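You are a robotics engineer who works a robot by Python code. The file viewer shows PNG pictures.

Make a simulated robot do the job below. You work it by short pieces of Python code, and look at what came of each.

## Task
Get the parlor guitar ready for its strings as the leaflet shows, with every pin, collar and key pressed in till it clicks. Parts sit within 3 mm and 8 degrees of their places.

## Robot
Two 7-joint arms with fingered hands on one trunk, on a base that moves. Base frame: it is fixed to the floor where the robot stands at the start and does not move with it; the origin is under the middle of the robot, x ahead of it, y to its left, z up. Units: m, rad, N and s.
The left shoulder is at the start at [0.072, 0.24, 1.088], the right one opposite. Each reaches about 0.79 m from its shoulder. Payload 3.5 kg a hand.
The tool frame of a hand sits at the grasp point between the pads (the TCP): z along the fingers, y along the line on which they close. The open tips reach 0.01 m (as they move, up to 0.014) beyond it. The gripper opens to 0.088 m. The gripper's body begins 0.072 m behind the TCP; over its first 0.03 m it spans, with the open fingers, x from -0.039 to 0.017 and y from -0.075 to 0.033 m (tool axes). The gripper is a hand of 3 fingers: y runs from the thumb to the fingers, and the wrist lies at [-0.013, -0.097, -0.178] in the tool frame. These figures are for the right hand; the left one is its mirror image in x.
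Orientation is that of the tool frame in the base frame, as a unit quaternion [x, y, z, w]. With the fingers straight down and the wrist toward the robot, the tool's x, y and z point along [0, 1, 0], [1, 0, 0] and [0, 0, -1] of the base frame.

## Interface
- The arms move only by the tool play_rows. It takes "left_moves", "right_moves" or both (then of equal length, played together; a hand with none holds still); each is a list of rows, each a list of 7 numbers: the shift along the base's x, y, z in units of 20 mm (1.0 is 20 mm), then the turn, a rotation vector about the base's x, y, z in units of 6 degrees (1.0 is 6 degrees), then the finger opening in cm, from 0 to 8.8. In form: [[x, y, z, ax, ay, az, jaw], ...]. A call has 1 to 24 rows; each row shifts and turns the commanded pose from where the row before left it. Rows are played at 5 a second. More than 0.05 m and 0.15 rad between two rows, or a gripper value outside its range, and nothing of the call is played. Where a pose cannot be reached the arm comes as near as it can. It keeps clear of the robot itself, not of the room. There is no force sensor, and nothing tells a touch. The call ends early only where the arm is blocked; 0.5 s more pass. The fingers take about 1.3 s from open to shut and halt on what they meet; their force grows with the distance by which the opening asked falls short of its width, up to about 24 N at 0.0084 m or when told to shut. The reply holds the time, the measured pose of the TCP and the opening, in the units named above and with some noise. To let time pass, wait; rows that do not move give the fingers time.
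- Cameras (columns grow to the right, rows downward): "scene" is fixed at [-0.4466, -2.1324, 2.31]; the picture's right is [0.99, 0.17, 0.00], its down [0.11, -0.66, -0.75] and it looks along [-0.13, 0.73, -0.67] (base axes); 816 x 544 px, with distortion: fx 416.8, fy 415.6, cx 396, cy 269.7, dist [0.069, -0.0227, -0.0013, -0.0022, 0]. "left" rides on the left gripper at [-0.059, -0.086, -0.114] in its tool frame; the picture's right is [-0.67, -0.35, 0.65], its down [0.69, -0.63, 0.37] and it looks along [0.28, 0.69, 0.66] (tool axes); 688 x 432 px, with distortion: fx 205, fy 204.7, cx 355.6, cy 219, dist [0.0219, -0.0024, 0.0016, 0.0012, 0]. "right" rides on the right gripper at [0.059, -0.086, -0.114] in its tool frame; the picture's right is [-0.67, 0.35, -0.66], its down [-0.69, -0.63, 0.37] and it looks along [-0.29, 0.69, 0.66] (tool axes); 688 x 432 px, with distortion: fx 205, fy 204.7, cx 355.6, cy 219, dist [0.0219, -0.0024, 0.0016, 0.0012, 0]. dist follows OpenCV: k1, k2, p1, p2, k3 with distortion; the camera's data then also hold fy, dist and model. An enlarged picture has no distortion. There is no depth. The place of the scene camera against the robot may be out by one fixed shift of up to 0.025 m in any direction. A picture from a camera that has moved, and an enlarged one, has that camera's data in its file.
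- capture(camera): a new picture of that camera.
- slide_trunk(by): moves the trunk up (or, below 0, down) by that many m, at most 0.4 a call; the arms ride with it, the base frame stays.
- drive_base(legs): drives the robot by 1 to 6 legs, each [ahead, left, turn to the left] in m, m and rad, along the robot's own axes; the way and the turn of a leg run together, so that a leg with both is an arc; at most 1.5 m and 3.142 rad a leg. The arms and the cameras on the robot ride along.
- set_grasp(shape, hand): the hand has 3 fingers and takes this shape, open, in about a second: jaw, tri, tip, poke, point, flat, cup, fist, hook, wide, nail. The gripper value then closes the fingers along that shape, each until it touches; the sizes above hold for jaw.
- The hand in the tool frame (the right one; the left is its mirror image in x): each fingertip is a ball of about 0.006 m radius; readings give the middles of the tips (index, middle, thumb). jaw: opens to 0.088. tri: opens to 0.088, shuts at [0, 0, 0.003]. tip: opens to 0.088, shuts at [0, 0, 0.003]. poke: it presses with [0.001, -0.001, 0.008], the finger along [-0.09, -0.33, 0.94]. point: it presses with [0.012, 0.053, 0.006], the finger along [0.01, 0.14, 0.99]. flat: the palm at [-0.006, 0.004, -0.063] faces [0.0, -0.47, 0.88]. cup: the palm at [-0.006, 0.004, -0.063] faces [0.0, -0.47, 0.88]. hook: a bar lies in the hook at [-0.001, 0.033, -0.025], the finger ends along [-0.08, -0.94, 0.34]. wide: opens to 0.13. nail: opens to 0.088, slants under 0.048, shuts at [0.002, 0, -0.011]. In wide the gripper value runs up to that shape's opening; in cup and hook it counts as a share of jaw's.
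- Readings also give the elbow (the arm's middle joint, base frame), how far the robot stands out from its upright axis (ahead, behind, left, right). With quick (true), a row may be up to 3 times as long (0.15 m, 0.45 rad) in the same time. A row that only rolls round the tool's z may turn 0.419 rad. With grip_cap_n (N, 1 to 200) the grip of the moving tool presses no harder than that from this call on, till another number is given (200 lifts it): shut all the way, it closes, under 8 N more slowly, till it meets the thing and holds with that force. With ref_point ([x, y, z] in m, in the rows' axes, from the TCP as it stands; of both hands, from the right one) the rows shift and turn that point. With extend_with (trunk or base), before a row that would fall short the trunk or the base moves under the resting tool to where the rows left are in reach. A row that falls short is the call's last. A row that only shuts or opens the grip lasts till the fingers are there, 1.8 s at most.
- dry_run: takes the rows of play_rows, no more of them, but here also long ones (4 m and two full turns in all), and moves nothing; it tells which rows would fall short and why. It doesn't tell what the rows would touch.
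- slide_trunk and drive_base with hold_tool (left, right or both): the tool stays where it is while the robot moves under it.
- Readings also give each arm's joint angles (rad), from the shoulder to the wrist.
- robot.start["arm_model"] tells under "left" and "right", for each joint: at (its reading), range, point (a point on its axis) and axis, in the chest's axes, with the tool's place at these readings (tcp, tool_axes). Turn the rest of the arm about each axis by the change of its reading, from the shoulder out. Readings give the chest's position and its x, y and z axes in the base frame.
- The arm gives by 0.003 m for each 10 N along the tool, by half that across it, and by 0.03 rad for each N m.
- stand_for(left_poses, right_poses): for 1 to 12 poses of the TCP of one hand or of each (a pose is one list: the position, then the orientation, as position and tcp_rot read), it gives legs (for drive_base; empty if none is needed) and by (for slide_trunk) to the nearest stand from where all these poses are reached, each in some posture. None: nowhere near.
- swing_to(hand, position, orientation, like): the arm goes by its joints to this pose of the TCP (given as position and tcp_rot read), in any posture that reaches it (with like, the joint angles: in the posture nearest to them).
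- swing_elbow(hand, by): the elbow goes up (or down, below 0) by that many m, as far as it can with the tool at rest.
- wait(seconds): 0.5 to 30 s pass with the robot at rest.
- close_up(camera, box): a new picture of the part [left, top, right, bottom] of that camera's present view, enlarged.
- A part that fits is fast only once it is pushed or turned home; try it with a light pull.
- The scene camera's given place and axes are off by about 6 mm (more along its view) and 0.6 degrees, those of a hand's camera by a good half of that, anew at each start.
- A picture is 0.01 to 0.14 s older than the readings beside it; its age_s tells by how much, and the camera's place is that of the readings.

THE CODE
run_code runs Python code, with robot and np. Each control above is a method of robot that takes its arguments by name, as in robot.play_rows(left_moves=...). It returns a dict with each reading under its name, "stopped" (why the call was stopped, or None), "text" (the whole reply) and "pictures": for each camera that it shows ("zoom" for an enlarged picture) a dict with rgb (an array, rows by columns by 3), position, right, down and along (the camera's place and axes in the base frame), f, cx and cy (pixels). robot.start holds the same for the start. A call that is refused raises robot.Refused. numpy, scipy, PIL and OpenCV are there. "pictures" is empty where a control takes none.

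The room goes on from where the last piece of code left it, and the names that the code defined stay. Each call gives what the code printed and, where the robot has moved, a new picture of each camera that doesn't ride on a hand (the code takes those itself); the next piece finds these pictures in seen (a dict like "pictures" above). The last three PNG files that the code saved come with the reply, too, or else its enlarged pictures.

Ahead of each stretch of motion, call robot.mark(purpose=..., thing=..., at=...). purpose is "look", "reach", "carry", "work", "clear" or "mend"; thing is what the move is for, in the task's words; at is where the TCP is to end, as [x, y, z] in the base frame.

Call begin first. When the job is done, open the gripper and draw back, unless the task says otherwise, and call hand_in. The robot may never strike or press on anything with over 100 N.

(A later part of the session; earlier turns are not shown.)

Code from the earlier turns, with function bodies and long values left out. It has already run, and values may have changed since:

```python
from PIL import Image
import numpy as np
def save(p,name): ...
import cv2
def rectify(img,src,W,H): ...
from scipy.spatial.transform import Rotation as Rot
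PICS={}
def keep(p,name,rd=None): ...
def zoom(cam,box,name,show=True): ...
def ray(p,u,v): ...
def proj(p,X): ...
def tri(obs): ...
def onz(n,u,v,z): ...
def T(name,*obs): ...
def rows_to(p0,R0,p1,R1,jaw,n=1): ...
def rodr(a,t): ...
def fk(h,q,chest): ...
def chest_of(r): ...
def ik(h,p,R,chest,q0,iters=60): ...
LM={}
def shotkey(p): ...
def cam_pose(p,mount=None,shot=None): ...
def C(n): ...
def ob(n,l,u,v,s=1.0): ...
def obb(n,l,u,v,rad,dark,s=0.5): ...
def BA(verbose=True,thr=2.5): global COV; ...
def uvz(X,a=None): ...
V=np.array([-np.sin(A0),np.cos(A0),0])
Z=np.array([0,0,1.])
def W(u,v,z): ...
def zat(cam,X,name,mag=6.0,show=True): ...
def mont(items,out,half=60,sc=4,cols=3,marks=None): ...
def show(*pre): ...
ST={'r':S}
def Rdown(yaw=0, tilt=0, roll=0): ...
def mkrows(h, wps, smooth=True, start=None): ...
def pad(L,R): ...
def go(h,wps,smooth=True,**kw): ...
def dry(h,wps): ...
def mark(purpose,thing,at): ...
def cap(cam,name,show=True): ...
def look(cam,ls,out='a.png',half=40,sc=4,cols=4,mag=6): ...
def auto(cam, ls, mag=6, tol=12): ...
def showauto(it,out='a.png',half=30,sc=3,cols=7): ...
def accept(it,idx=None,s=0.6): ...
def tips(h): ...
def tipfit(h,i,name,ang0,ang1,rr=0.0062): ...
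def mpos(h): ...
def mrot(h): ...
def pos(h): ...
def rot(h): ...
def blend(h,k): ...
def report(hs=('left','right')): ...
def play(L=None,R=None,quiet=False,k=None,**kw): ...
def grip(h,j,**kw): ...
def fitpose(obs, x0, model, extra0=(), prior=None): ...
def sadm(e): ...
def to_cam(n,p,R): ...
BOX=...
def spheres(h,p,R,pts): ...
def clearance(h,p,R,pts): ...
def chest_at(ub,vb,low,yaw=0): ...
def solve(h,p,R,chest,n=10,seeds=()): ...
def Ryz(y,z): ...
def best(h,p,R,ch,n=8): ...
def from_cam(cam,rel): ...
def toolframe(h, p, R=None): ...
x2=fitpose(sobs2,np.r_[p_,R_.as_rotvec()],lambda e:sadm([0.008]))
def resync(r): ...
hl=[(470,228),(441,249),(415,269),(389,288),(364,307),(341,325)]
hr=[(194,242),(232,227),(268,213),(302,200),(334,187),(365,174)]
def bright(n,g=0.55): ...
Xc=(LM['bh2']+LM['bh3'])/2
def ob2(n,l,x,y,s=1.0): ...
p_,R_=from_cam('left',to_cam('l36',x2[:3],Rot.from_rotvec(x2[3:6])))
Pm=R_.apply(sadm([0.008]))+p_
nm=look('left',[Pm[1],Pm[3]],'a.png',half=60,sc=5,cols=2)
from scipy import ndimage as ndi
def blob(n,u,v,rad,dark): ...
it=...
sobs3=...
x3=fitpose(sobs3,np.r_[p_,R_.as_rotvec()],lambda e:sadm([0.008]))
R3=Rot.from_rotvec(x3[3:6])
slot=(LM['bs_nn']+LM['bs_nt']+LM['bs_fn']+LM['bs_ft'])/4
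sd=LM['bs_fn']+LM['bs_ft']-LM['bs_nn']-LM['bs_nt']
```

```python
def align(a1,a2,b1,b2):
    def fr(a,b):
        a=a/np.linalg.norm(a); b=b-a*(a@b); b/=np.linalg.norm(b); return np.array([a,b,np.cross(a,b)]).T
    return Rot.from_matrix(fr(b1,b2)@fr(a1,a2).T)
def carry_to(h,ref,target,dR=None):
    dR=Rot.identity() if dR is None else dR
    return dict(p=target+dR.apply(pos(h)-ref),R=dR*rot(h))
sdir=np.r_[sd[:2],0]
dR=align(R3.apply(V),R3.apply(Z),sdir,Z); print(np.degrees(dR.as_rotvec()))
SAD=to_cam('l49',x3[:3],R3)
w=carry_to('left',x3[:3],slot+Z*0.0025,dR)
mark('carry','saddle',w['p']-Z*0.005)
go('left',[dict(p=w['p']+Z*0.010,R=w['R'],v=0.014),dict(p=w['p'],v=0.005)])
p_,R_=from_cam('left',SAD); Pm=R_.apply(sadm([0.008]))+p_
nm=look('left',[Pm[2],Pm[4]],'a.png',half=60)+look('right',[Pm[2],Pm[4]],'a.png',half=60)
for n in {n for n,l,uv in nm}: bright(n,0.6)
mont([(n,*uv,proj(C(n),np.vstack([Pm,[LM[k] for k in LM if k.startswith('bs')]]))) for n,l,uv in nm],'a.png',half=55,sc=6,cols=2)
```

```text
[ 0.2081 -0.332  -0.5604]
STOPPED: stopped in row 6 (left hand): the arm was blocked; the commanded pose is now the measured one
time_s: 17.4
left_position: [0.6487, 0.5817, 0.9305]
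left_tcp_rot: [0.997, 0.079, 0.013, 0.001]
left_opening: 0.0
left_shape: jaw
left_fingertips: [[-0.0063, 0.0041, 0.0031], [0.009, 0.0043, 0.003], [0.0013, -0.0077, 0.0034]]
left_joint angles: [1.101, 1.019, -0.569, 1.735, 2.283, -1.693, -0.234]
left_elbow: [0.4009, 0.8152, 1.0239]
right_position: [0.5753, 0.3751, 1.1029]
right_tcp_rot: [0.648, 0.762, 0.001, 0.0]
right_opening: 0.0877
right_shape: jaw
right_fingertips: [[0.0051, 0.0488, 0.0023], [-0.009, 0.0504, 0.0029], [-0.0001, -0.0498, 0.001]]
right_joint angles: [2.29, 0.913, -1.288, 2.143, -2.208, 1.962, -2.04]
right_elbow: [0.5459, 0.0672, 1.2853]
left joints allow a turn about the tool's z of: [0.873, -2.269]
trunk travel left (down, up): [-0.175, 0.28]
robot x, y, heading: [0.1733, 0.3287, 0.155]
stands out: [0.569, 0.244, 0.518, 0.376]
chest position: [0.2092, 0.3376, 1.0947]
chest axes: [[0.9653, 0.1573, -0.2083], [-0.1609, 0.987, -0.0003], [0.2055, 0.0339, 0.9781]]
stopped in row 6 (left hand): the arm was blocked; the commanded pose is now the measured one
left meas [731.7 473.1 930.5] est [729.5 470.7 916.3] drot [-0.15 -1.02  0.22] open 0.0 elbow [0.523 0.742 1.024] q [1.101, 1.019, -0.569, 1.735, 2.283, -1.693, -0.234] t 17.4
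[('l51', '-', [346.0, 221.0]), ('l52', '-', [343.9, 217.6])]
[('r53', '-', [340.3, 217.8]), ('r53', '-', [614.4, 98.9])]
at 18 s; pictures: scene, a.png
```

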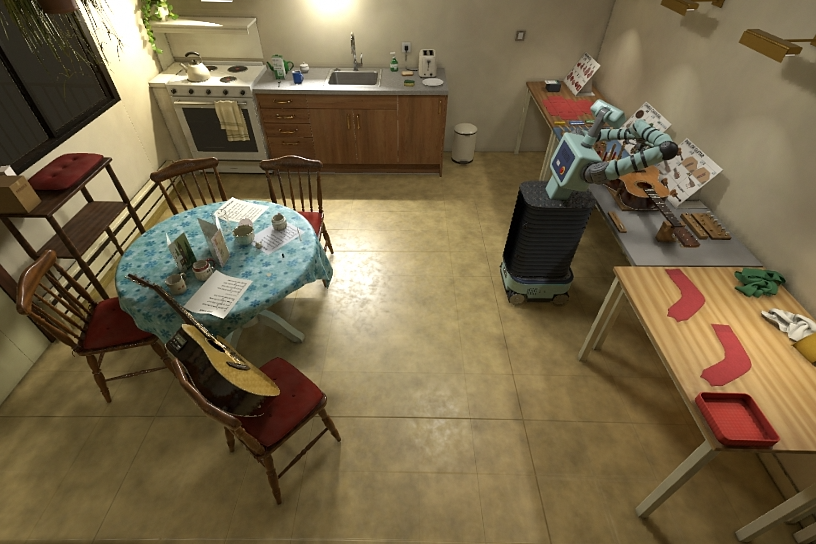

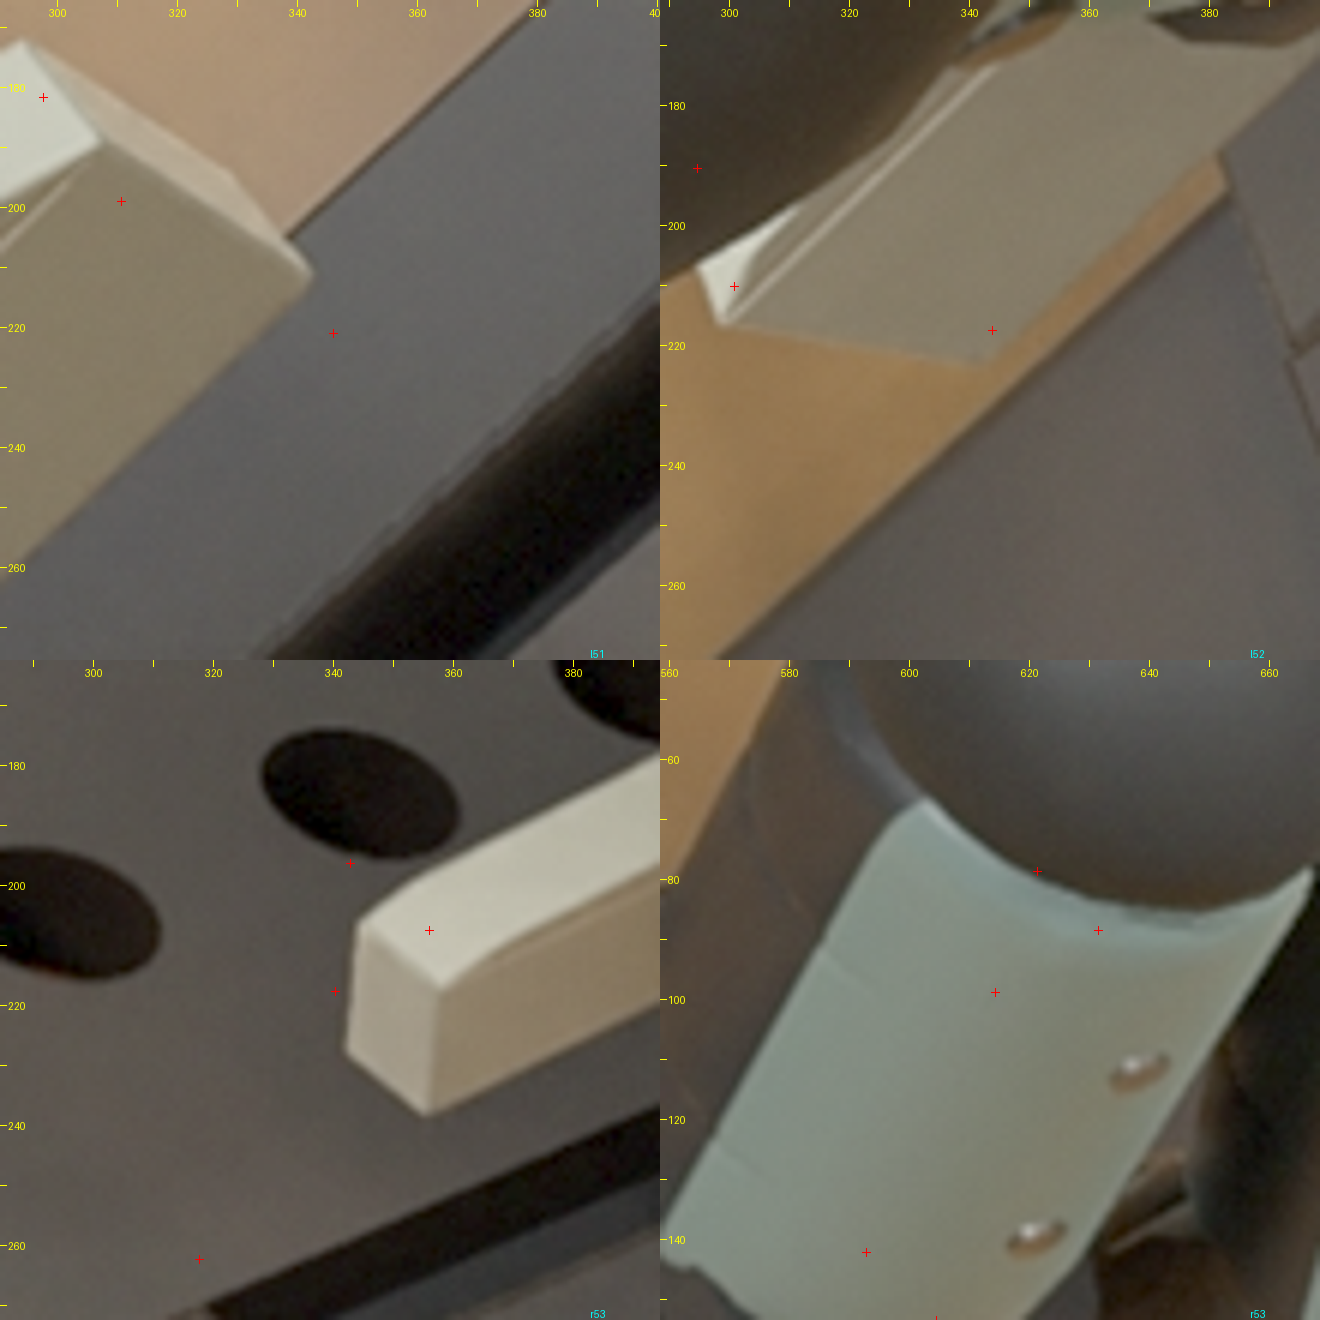

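```python
zat('scene',W(0.55,0.74,0.95),'s7',7); zat('right',W(0.55,0.74,0.95),'r7',2.5); cap('right','r7f')
```

```text
Traceback (most recent call last):
  File "code40", line 2, in <module>
    zat('scene',W(0.55,0.74,0.95),'s7',7); zat('right',W(0.55,0.74,0.95),'r7',2.5); cap('right','r7f')
                                           ~~~^^^^^^^^^^^^^^^^^^^^^^^^^^^^^^^^^^^^
  File "code14", line 10, in zat
    return zoom(cam,box,name,show)
  File "code4", line 9, in zoom
    r=robot.close_up(camera=cam,box=[float(b) for b in box]); p=r['pictures']['zoom']; p['cam']=cam; PICS[name]=p
Refused: 6465.5016624446 is not a number from 0 to 688
at 18 s; pictures: s7.png
```

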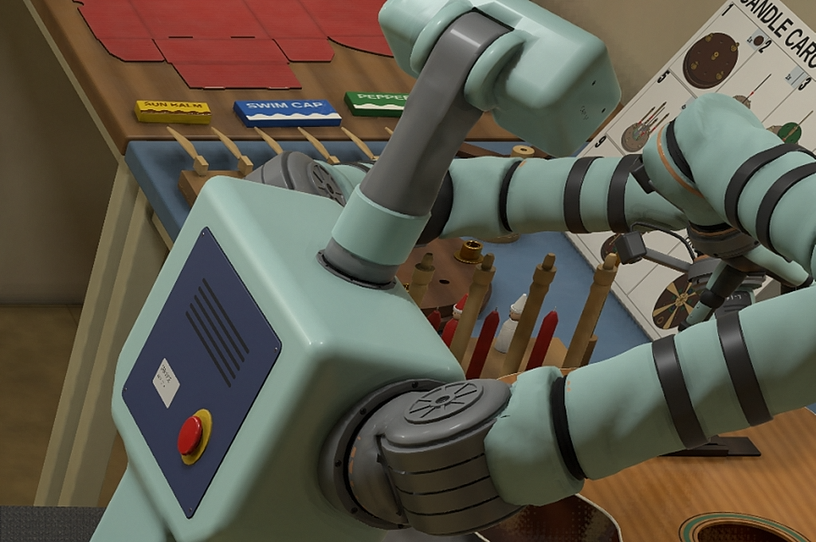

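```python
def zat(cam,X,name,mag=6.0,show=True):
    base=robot.capture(camera=cam)['pictures'][cam]; base['cam']=cam
    uv=proj(C(base),X)[0]; h,w=base['rgb'].shape[:2]
    bw,bh=w/mag/2,h/mag/2
    uv=np.clip(uv,[2,2],[w-2,h-2])
    box=[max(0,uv[0]-bw),max(0,uv[1]-bh),min(w,uv[0]+bw),min(h,uv[1]+bh)]
    return zoom(cam,box,name,show)
L0=dict(position=np.array([0.2869,0.3126,1.2701]),right=np.array([-0.35,-0.6709,-0.6538]),down=np.array([-0.6298,0.6851,-0.3658]),along=np.array([0.6934,0.2838,-0.6623]),f=205.0,cx=355.6,cy=219.0,fy=204.7,dist=np.array([0.0219,-0.0024,0.0016,0.0012,0]),cam='left',rgb=np.array(Image.open('l.png')))
PICS['L0']=L0
mont([('L0',280,360)],'a.png',half=80,sc=6)
r=ST['r']; ch=chest_of(r); p,R,pts,ax=fk('left',r['left_joint angles'],ch); print(uvz(pts))
zat('scene',W(0.55,0.74,0.95),'s8',12,False)
mont([('s8',408,271,proj(C('s8'),pts))],'b.png',half=260,sc=2)
cap('right','r7f')
```

```text
[[0.2947 0.4725 1.0879]
 [0.314  0.5367 1.0945]
 [0.3706 0.603  1.0706]
 [0.525  0.7414 1.0231]
 [0.6073 0.6982 1.0471]
 [0.7363 0.5678 1.1113]
 [0.7376 0.5346 1.0675]]
at 18 s; pictures: a.png, b.png, r7f.png
```

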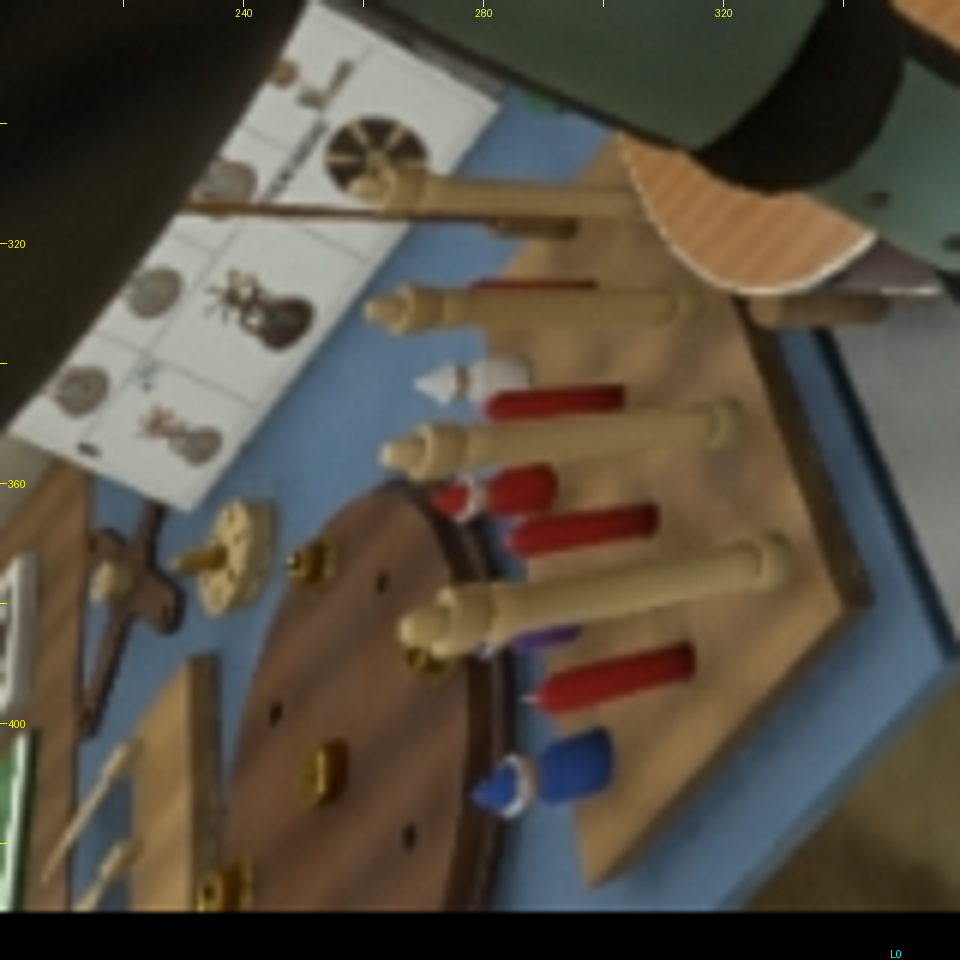

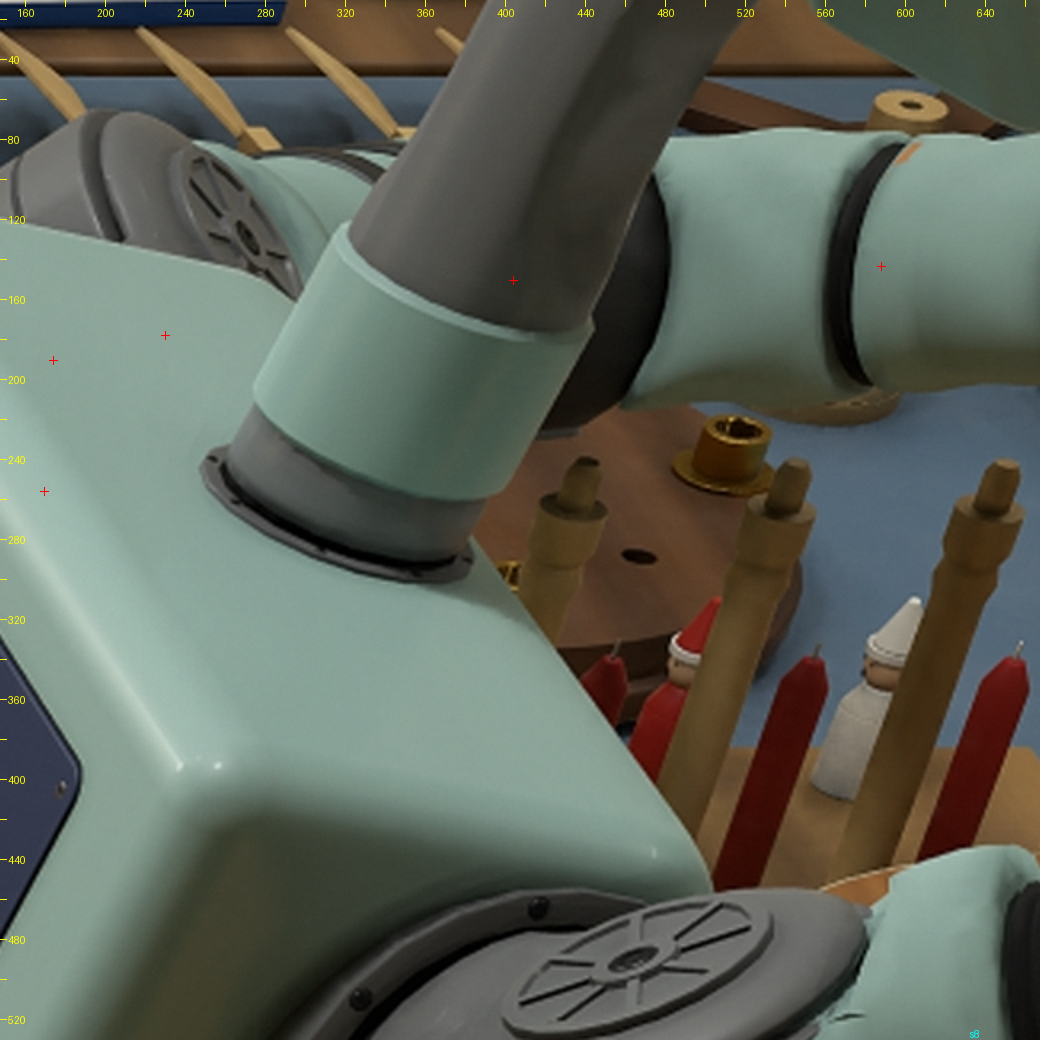

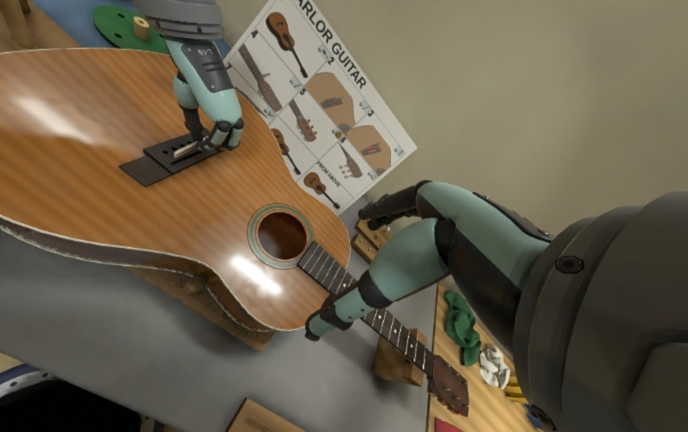

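```python
for a,b in [((267.5,384),(441,241)),((264,355),(545,242)),((261,331.5),(649,242))]:
    X,e=tri([(C('L0'),*a),(C('s8'),*b)]); print('pillar',uvz(X),e,'to elbow',uvz(pts[3]-X),np.linalg.norm(pts[3]-X))
X,e=tri([(C('L0'),290,317.5),(C('s7'),590,345)]); print('rod foot',uvz(X),e)
o,d=ray(C('s_b2'),501,153); print('rod top', [uvz(o+d*t) for t in [(uvz(X)[1]-uvz(o)[1])/uvz(d)[1]]])
# compare with the earlier picture
for uv in [(224,83),(287,82),(350,83)]: 
    o,d=ray(C('s_br'),*uv); print(proj(C('s8'),o+3.3*d))
print(ST['r']['left_joint angles'])
```

```text
pillar [0.5514 0.7133 0.9809] [1.5, 1.5] to elbow [-0.0264  0.0281  0.0422] 0.05716980773391855
pillar [0.6067 0.7056 0.9848] [1.1, 1.1] to elbow [-0.0817  0.0358  0.0383] 0.097047140980024
pillar [0.6674 0.7094 0.9828] [0.5, 0.5] to elbow [-0.1424  0.032   0.0403] 0.15138851350320526
rod foot [0.7599 0.7593 0.853 ] [8.8, 8.8]
rod top [array([0.7589, 0.7593, 1.0629])]
[[536.8547 247.4465]]
[[644.7124 245.7344]]
[[752.57   247.4465]]
[1.101, 1.019, -0.569, 1.735, 2.283, -1.693, -0.234]
at 18 s; pictures: none, as the robot has not moved
```

```python
BOX['candle']=([0.47,0.69,0.78],[1.1,1.3,0.99]); BOX['rod']=([0.74,0.73,0.78],[0.79,0.79,1.12])
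BL=np.array([b[0] for b in BOX.values()]);BH=np.array([b[1] for b in BOX.values()]);BN=list(BOX)
mark('mend','saddle',pos('left'))
r=robot.swing_elbow(hand='left',by=0.16); resync(r); print(r['stopped']); report()
def armclear(h):
    r=ST['r'];p,R,pts,ax=fk(h,r[h+'_joint angles'],chest_of(r)); return clearance(h,p,R,pts)
print(armclear('left'))
zat('scene',W(0.55,0.74,0.95),'s9',7)
p_,R_=from_cam('left',SAD); Pm=R_.apply(sadm([0.008]))+p_
nm=look('left',[Pm[2],Pm[4],'bs_nt','bs_ft'],'a.png',half=60)+look('right',[Pm[2],'bs_nt'],'a.png',half=60)
for n in {n for n,l,uv in nm}: bright(n,0.6)
mont([(n,*uv,proj(C(n),np.vstack([Pm,[LM[k] for k in LM if k.startswith('bs')]]))) for n,l,uv in nm],'a.png',half=55,sc=4,cols=3)
```

```text
None
left meas [732.9 472.3 930.3] est [732.9 472.3 930.3] drot [0. 0. 0.] open 0.0 elbow [0.52  0.745 1.182] q [1.847, 1.286, -1.689, 1.756, 2.646, -1.018, -0.796] t 19.7
right meas [ 628.9  281.2 1100.5] est [ 628.9  281.2 1100.5] drot [0. 0. 0.] open 0.0877 elbow [ 0.554 -0.021  1.287] q [2.288, 0.913, -1.29, 2.142, -2.208, 1.96, -2.042] t 19.7
(np.float64(0.07043589942740848), 'thumb/body')
[('l54', '-', [345.6, 216.6]), ('l55', '-', [343.6, 217.7]), ('l54', 'bs_nt', [418.6, 230.3]), ('l55', 'bs_ft', [427.4, 213.8])]
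[('r56', '-', [340.7, 217.6]), ('r56', 'bs_nt', [326.0, 263.6])]
at 20 s; pictures: scene, s9.png, a.png
```

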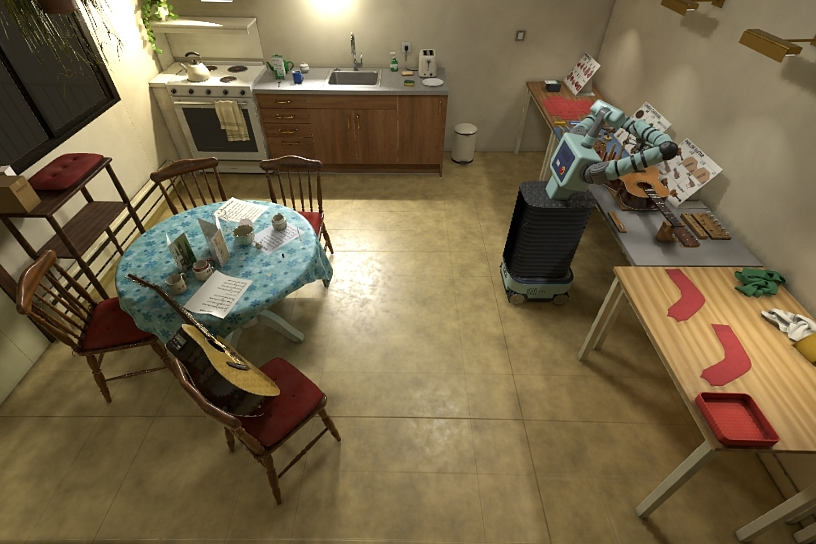

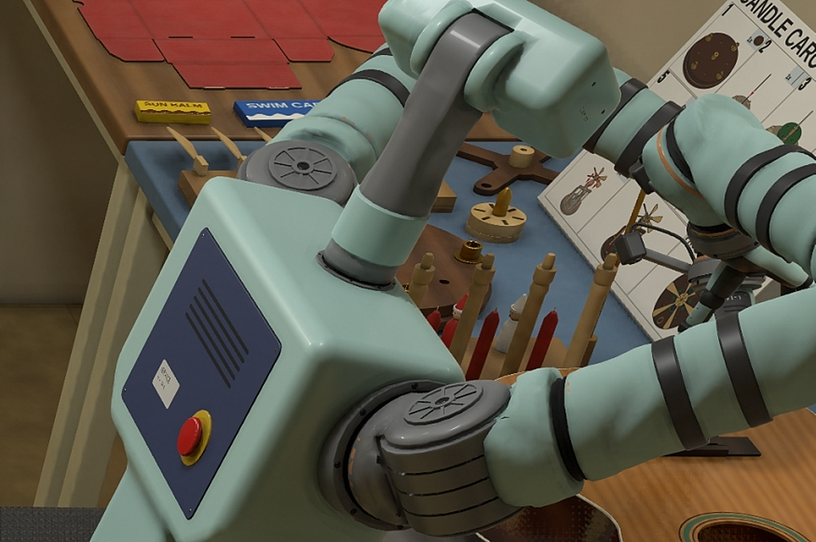

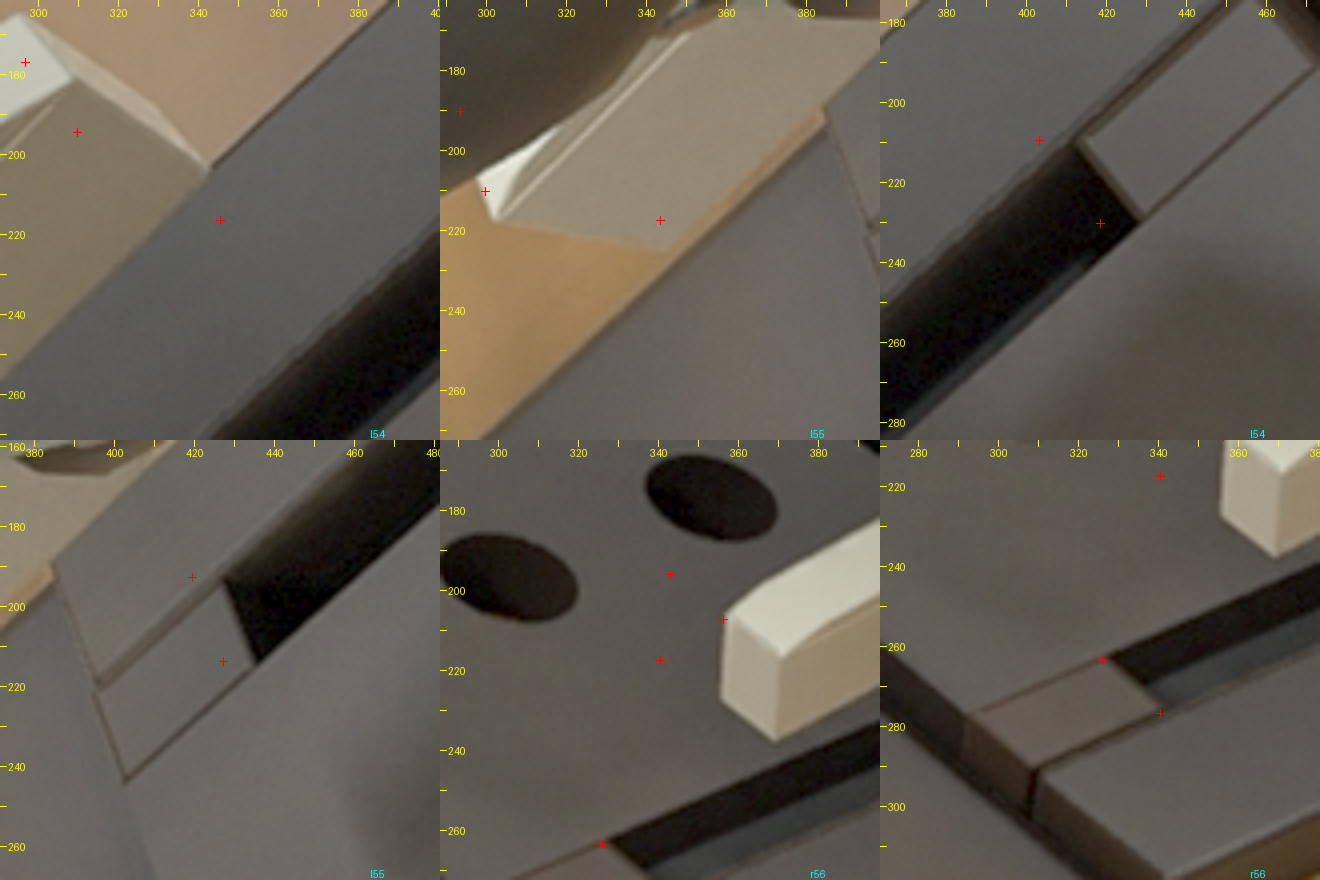

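```python
SHOT_SIG=np.r_[[0.0008]*3,[0.0015]*3]
for n,l,u,v in [('l54','bs_nn',412,210),('l54','bs_nt',428.7,229.7),('l55','bs_fn',427,193),('l55','bs_ft',435.5,215),('r56','bs_nt',326.5,262.5),('r56','bs_nn',340.5,276.3),('r56','bh0',303.3,196.8),('r56','bh1',353.2,177)]: ob(n,l,u,v,0.8)
it=auto('left',['dot3','dot9'])+auto('right',['dot3','dot7']); showauto(it,'c.png'); accept(it)
BA(False)
so=[('l54',0,296.5,164.5),('l54',1,309,181.5),('l54',2,343,204),('l55',3,302,217.5),('l55',4,345.5,225.3),('r56',0,370.5,216.3),('r56',1,356.5,205.3),('r56',2,355.3,227)]
x3=fitpose(so,np.r_[p_,R_.as_rotvec()],lambda e:sadm([0.008]))
R3=Rot.from_rotvec(x3[3:6]); print(uvz(x3[:3]),uvz(R3.apply(V)),uvz(R3.apply(Z)),toolframe('left',x3[:3]))
slot=(LM['bs_nn']+LM['bs_nt']+LM['bs_fn']+LM['bs_ft'])/4; sd=LM['bs_fn']+LM['bs_ft']-LM['bs_nn']-LM['bs_nt']; print(uvz(slot),uvz(sd)/2)
sdir=np.r_[sd[:2],0];dR=align(R3.apply(V),R3.apply(Z),sdir,Z); print(np.degrees(uvz(dR.as_rotvec())), ST['r']['left_fingertips'])
```

```text
[(0, 'dot3', [3.6, 0.8]), (1, 'dot9', [4.0, 0.6]), (2, 'dot3', [0.6, 1.4]), (3, 'dot7', [1.1, 1.4])]
res [-1.3  0.6  0.2 -0.2 -0.1  0.2  0.2  0.2 -0.2 -0.2 -0.6  0.5 -0.4  0.7 -0.6  0.1]
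[0.732  0.4738 0.92  ] [0.9979 0.0505 0.0401] [-0.0409  0.0142  0.9991] [-0.0017 -0.002   0.0107]
[0.7292 0.4732 0.9045] [ 0.0732 -0.0005 -0.0002]
[ 0.8798  2.3196 -3.2858] [[-0.0063, 0.0041, 0.0031], [0.0093, 0.003, 0.0017], [-0.0001, -0.0076, 0.0026]]
at 20 s; pictures: c.png
```

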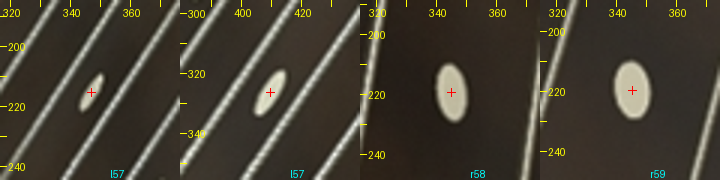

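```python
SAD=to_cam('l54',x3[:3],R3)
w=carry_to('left',x3[:3],slot+Z*0.002,dR)
mark('carry','saddle',w['p']-Z*0.004)
go('left',[dict(p=w['p'],R=w['R'],v=0.005)],k=0)
def sadlook():
    global p_,R_
    p_,R_=from_cam('left',SAD); Pm=R_.apply(sadm([0.008]))+p_
    nm=look('left',[Pm[2],Pm[4]],'a.png',half=60)+look('right',[Pm[2],'bh0'],'a.png',half=60)
    for n in {n for n,l,uv in nm}: bright(n,0.6)
    mont([(n,*uv,proj(C(n),np.vstack([Pm,[LM[k] for k in LM if k.startswith('bs') or k.startswith('bh')]]))) for n,l,uv in nm],'a.png',half=60,sc=5,cols=2)
sadlook()
```

```text
left meas [730.  472.4 917.9] est [730.4 471.4 916.7] drot [-0.11 -0.2  -0.16] open 0.0 elbow [0.53  0.741 1.171] q [1.796, 1.251, -1.644, 1.71, 2.676, -1.107, -0.812] t 21.0
[('l60', '-', [345.6, 216.2]), ('l61', '-', [343.9, 217.9])]
[('r62', '-', [340.3, 217.3]), ('r62', 'bh0', [315.0, 162.1])]
at 21 s; pictures: scene, a.png
```

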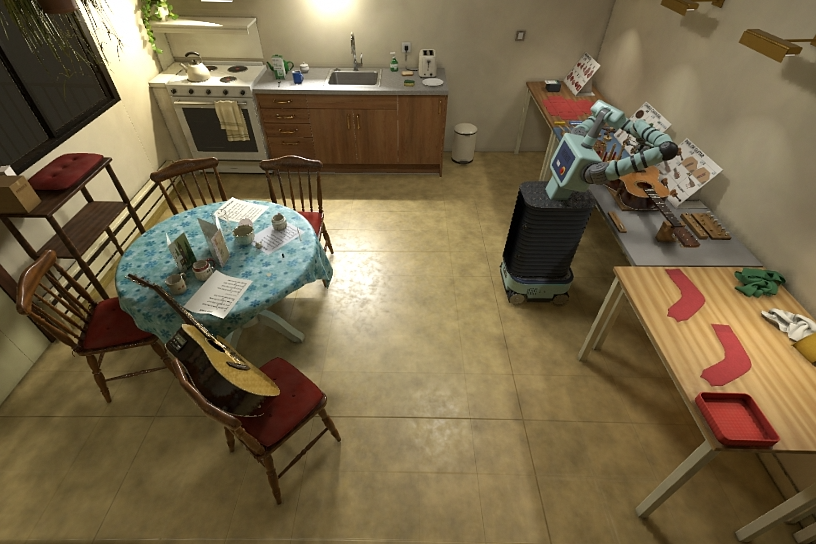

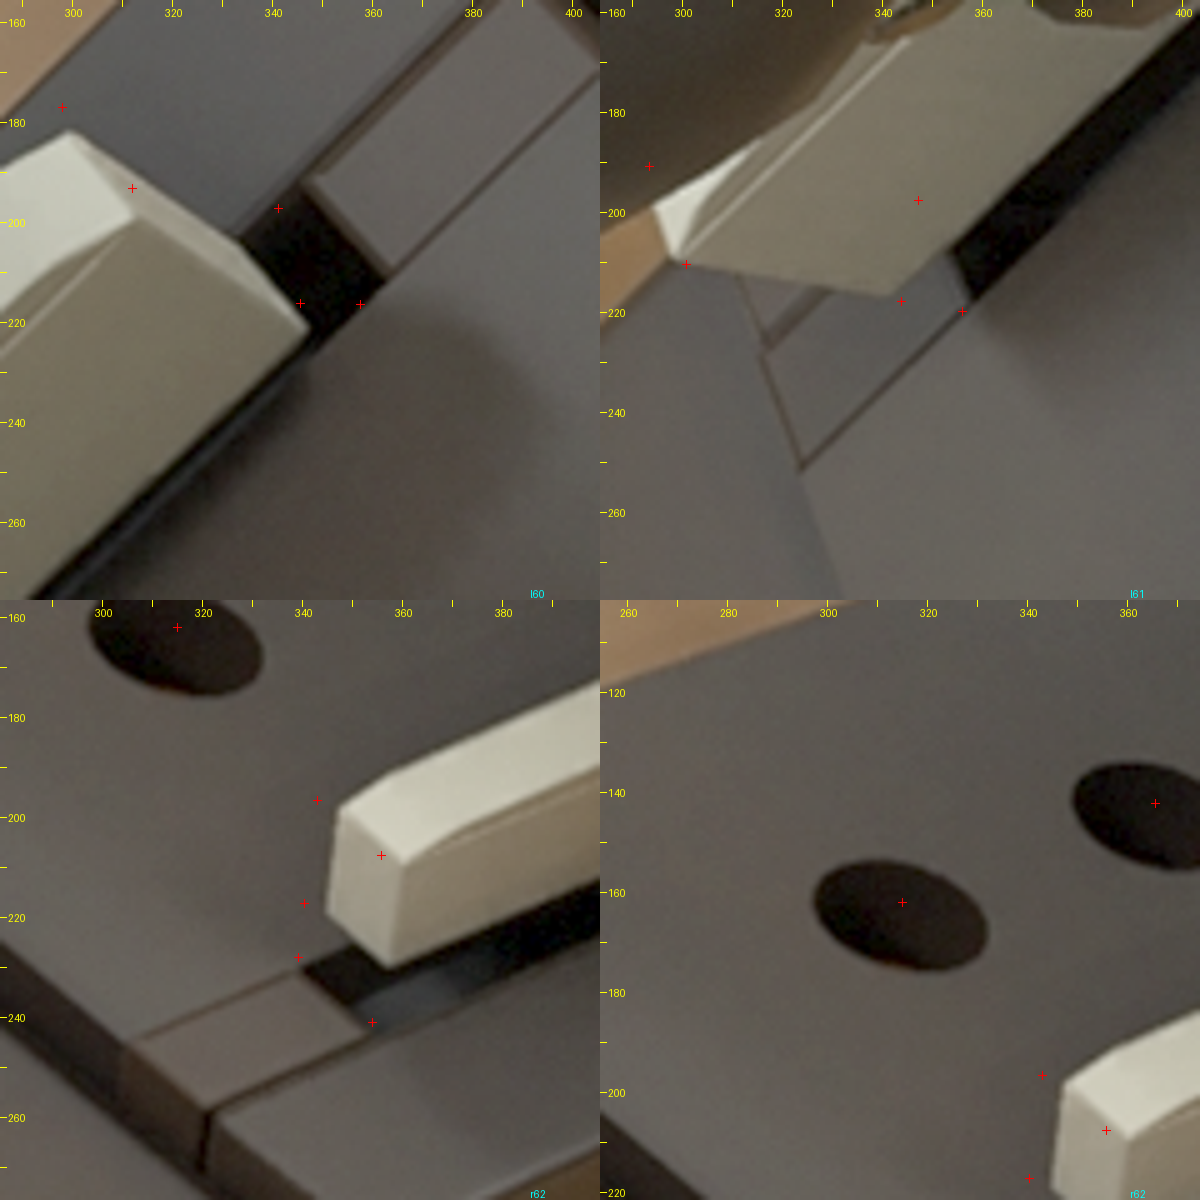

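```python
for n,l,u,v in [('l60','bs_nn',346,191.3),('l60','bs_nt',363,210.7),('l61','bs_ft',357.7,218),('r62','bs_nt',339,230.3),('r62','bs_nn',353.7,243.5),('r62','bh0',314.7,164.6),('r62','bh1',365.3,144.7)]: ob(n,l,u,v,0.8)
it=auto('left',['dot3','dot9'])+auto('right',['dot3','dot7']); accept(it); print([(l,(np.array(b)-uv).round(1)) for n,l,b,uv in it])
BA(False)
def sadfit(so):
    global x3,R3,slot,dR,SAD
    x3=fitpose(so,np.r_[p_,R_.as_rotvec()],lambda e:sadm([0.008]))
    R3=Rot.from_rotvec(x3[3:6]); SAD=to_cam(so[0][0],x3[:3],R3)
    slot=(LM['bs_nn']+LM['bs_nt']+LM['bs_fn']+LM['bs_ft'])/4; sd=LM['bs_fn']+LM['bs_ft']-LM['bs_nn']-LM['bs_nt']
    dR=align(R3.apply(V),R3.apply(Z),np.r_[sd[:2],0],Z); print('off mm',(uvz(x3[:3]-slot)*1000).round(2),'turn',np.degrees(uvz(dR.as_rotvec())).round(2),toolframe('left',x3[:3]))
sadfit([('l60',0,299.5,181.3),('l60',1,312.7,199),('l60',2,347.3,221),('l61',3,297.7,209.5),('l61',4,341,217),('r62',0,360.3,209.3),('r62',1,347,197.7),('r62',2,344.5,219)])
```

```text
[('dot3', array([ 0.6, -1.1])), ('dot9', array([ 0.5, -1.4])), ('dot3', array([0.6, 3.4])), ('dot7', array([1.2, 3.8]))]
res [-0.1  0.4  0.5 -0.6 -0.4  0.2  0.1 -0.  -0.  -0.  -0.3 -0.2  0.4  0.3  0.1 -0.4]
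off mm [1.35 0.53 2.23] turn [0.2  0.11 1.  ] [-0.0004 -0.0017  0.0101]
at 21 s; pictures: 314_zoom.png, 318_zoom.png, 321_zoom.png
```

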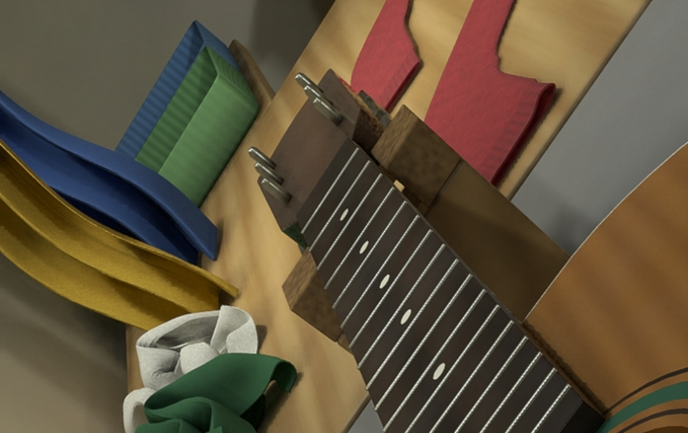

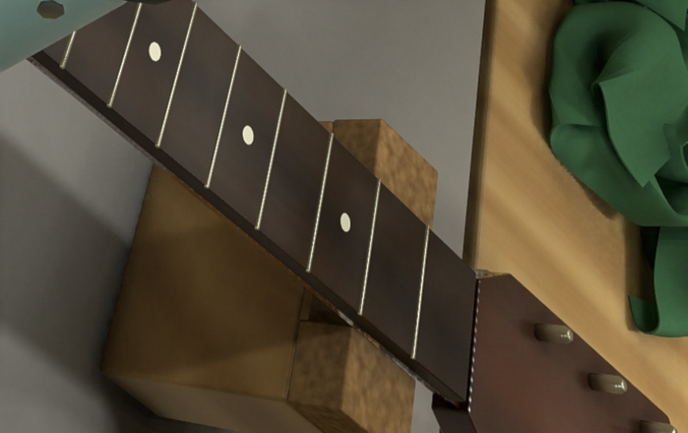

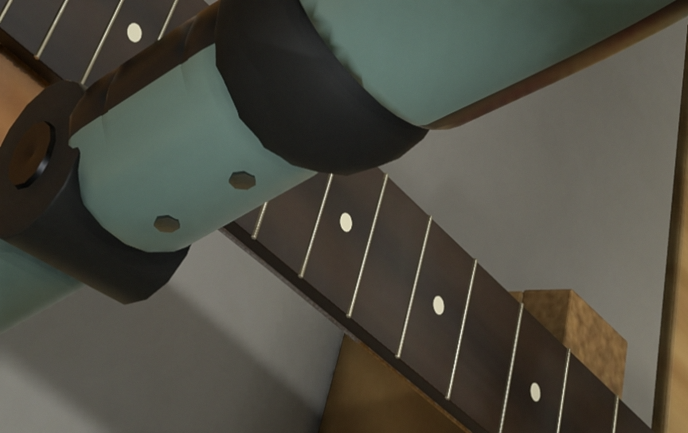

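```python
w=carry_to('left',x3[:3],slot+Z*0.0005,dR)
go('left',[dict(p=w['p'],R=w['R'],n=1)],k=0)
sadlook()
```

```text
left meas [728.3 471.7 916.4] est [729.1 470.9 915. ] drot [ 0.19 -0.13 -0.01] open 0.0 elbow [0.531 0.744 1.17 ] q [1.801, 1.255, -1.653, 1.726, 2.653, -1.084, -0.787] t 21.6
[('l66', '-', [345.7, 216.4]), ('l67', '-', [344.1, 217.4])]
[('r68', '-', [340.4, 217.6]), ('r68', 'bh0', [312.9, 148.3])]
at 22 s; pictures: scene, a.png
```

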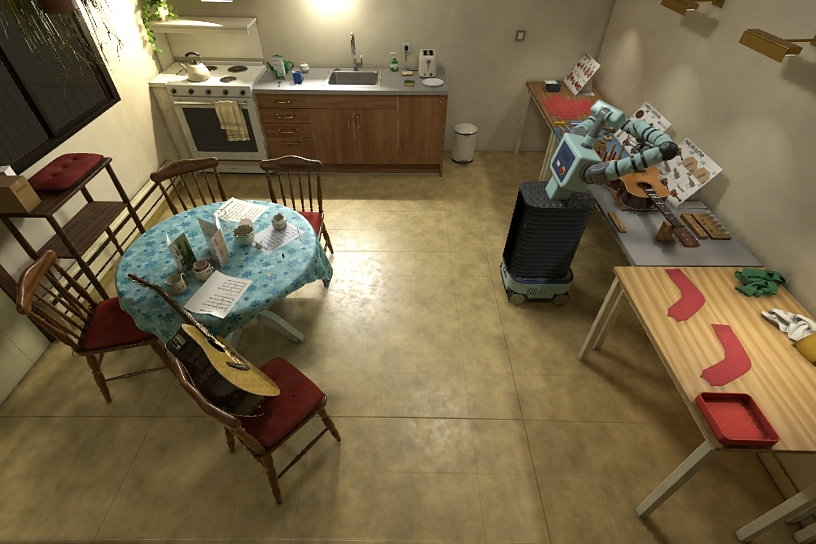

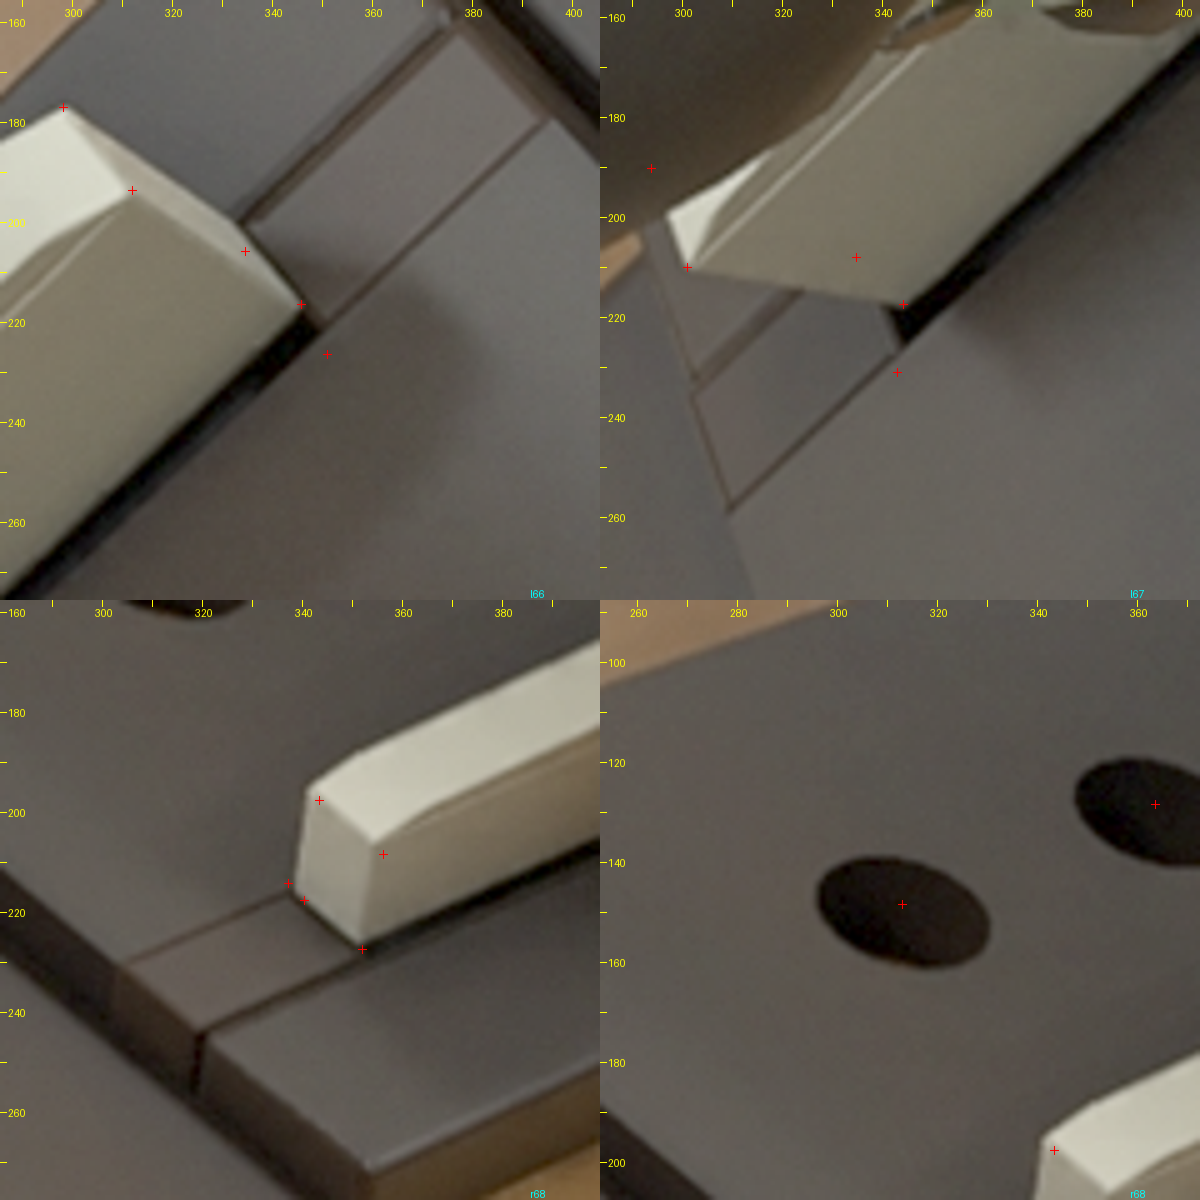

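```python
go('left',[dict(d=W(0.0005,0.0001,-0.0003),n=1),dict(d=-Z*0.0029,n=2)],smooth=False,k=0)
sadlook()
```

```text
left meas [728.9 470.9 913.2] est [729.6 471.  911.8] drot [ 0.19 -0.13 -0.01] open 0.0 elbow [0.531 0.74  1.167] q [1.796, 1.251, -1.653, 1.724, 2.649, -1.08, -0.791] t 22.3
[('l69', '-', [345.7, 216.4]), ('l70', '-', [344.1, 217.4])]
[('r71', '-', [340.4, 217.7]), ('r71', 'bh0', [313.4, 144.3])]
at 22 s; pictures: scene, a.png
```

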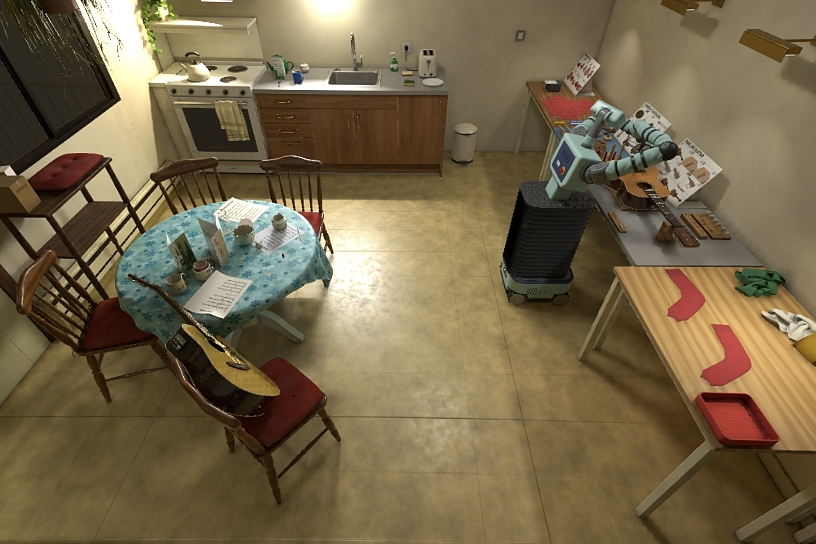

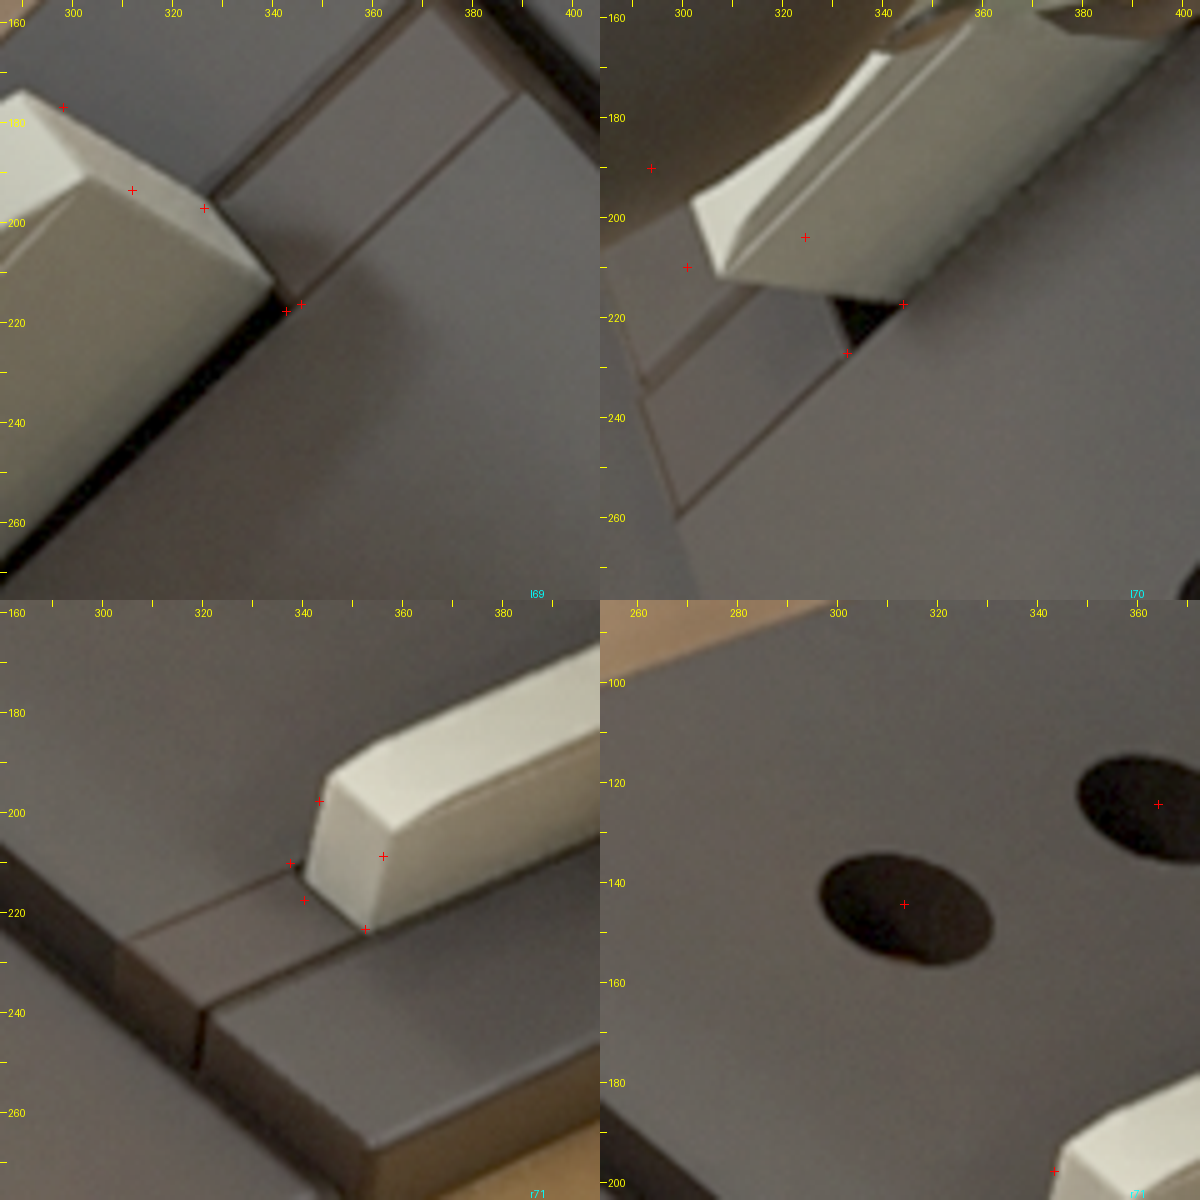

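```python
mark('work','saddle',pos('left'))
go('left',[dict(d=W(0.0005,0.0004,0),R=Rot.from_rotvec(-Z*np.radians(0.5))*rot('left'),n=1),dict(d=-Z*0.0005,R=Rot.from_rotvec(-V*np.radians(2))*Rot.from_rotvec(-Z*np.radians(0.5))*rot('left'),n=2)],smooth=False,k=0)
sadlook()
```

```text
left meas [728.9 471.6 913.7] est [730.1 471.4 911.3] drot [ 0.21 -0.09  0.14] open 0.0 elbow [0.528 0.743 1.17 ] q [1.792, 1.264, -1.648, 1.745, 2.615, -1.052, -0.803] t 23.2
[('l72', '-', [345.7, 216.4]), ('l73', '-', [344.1, 217.4])]
[('r74', '-', [340.3, 217.8]), ('r74', 'bh0', [307.4, 146.5])]
at 23 s; pictures: scene, a.png
```

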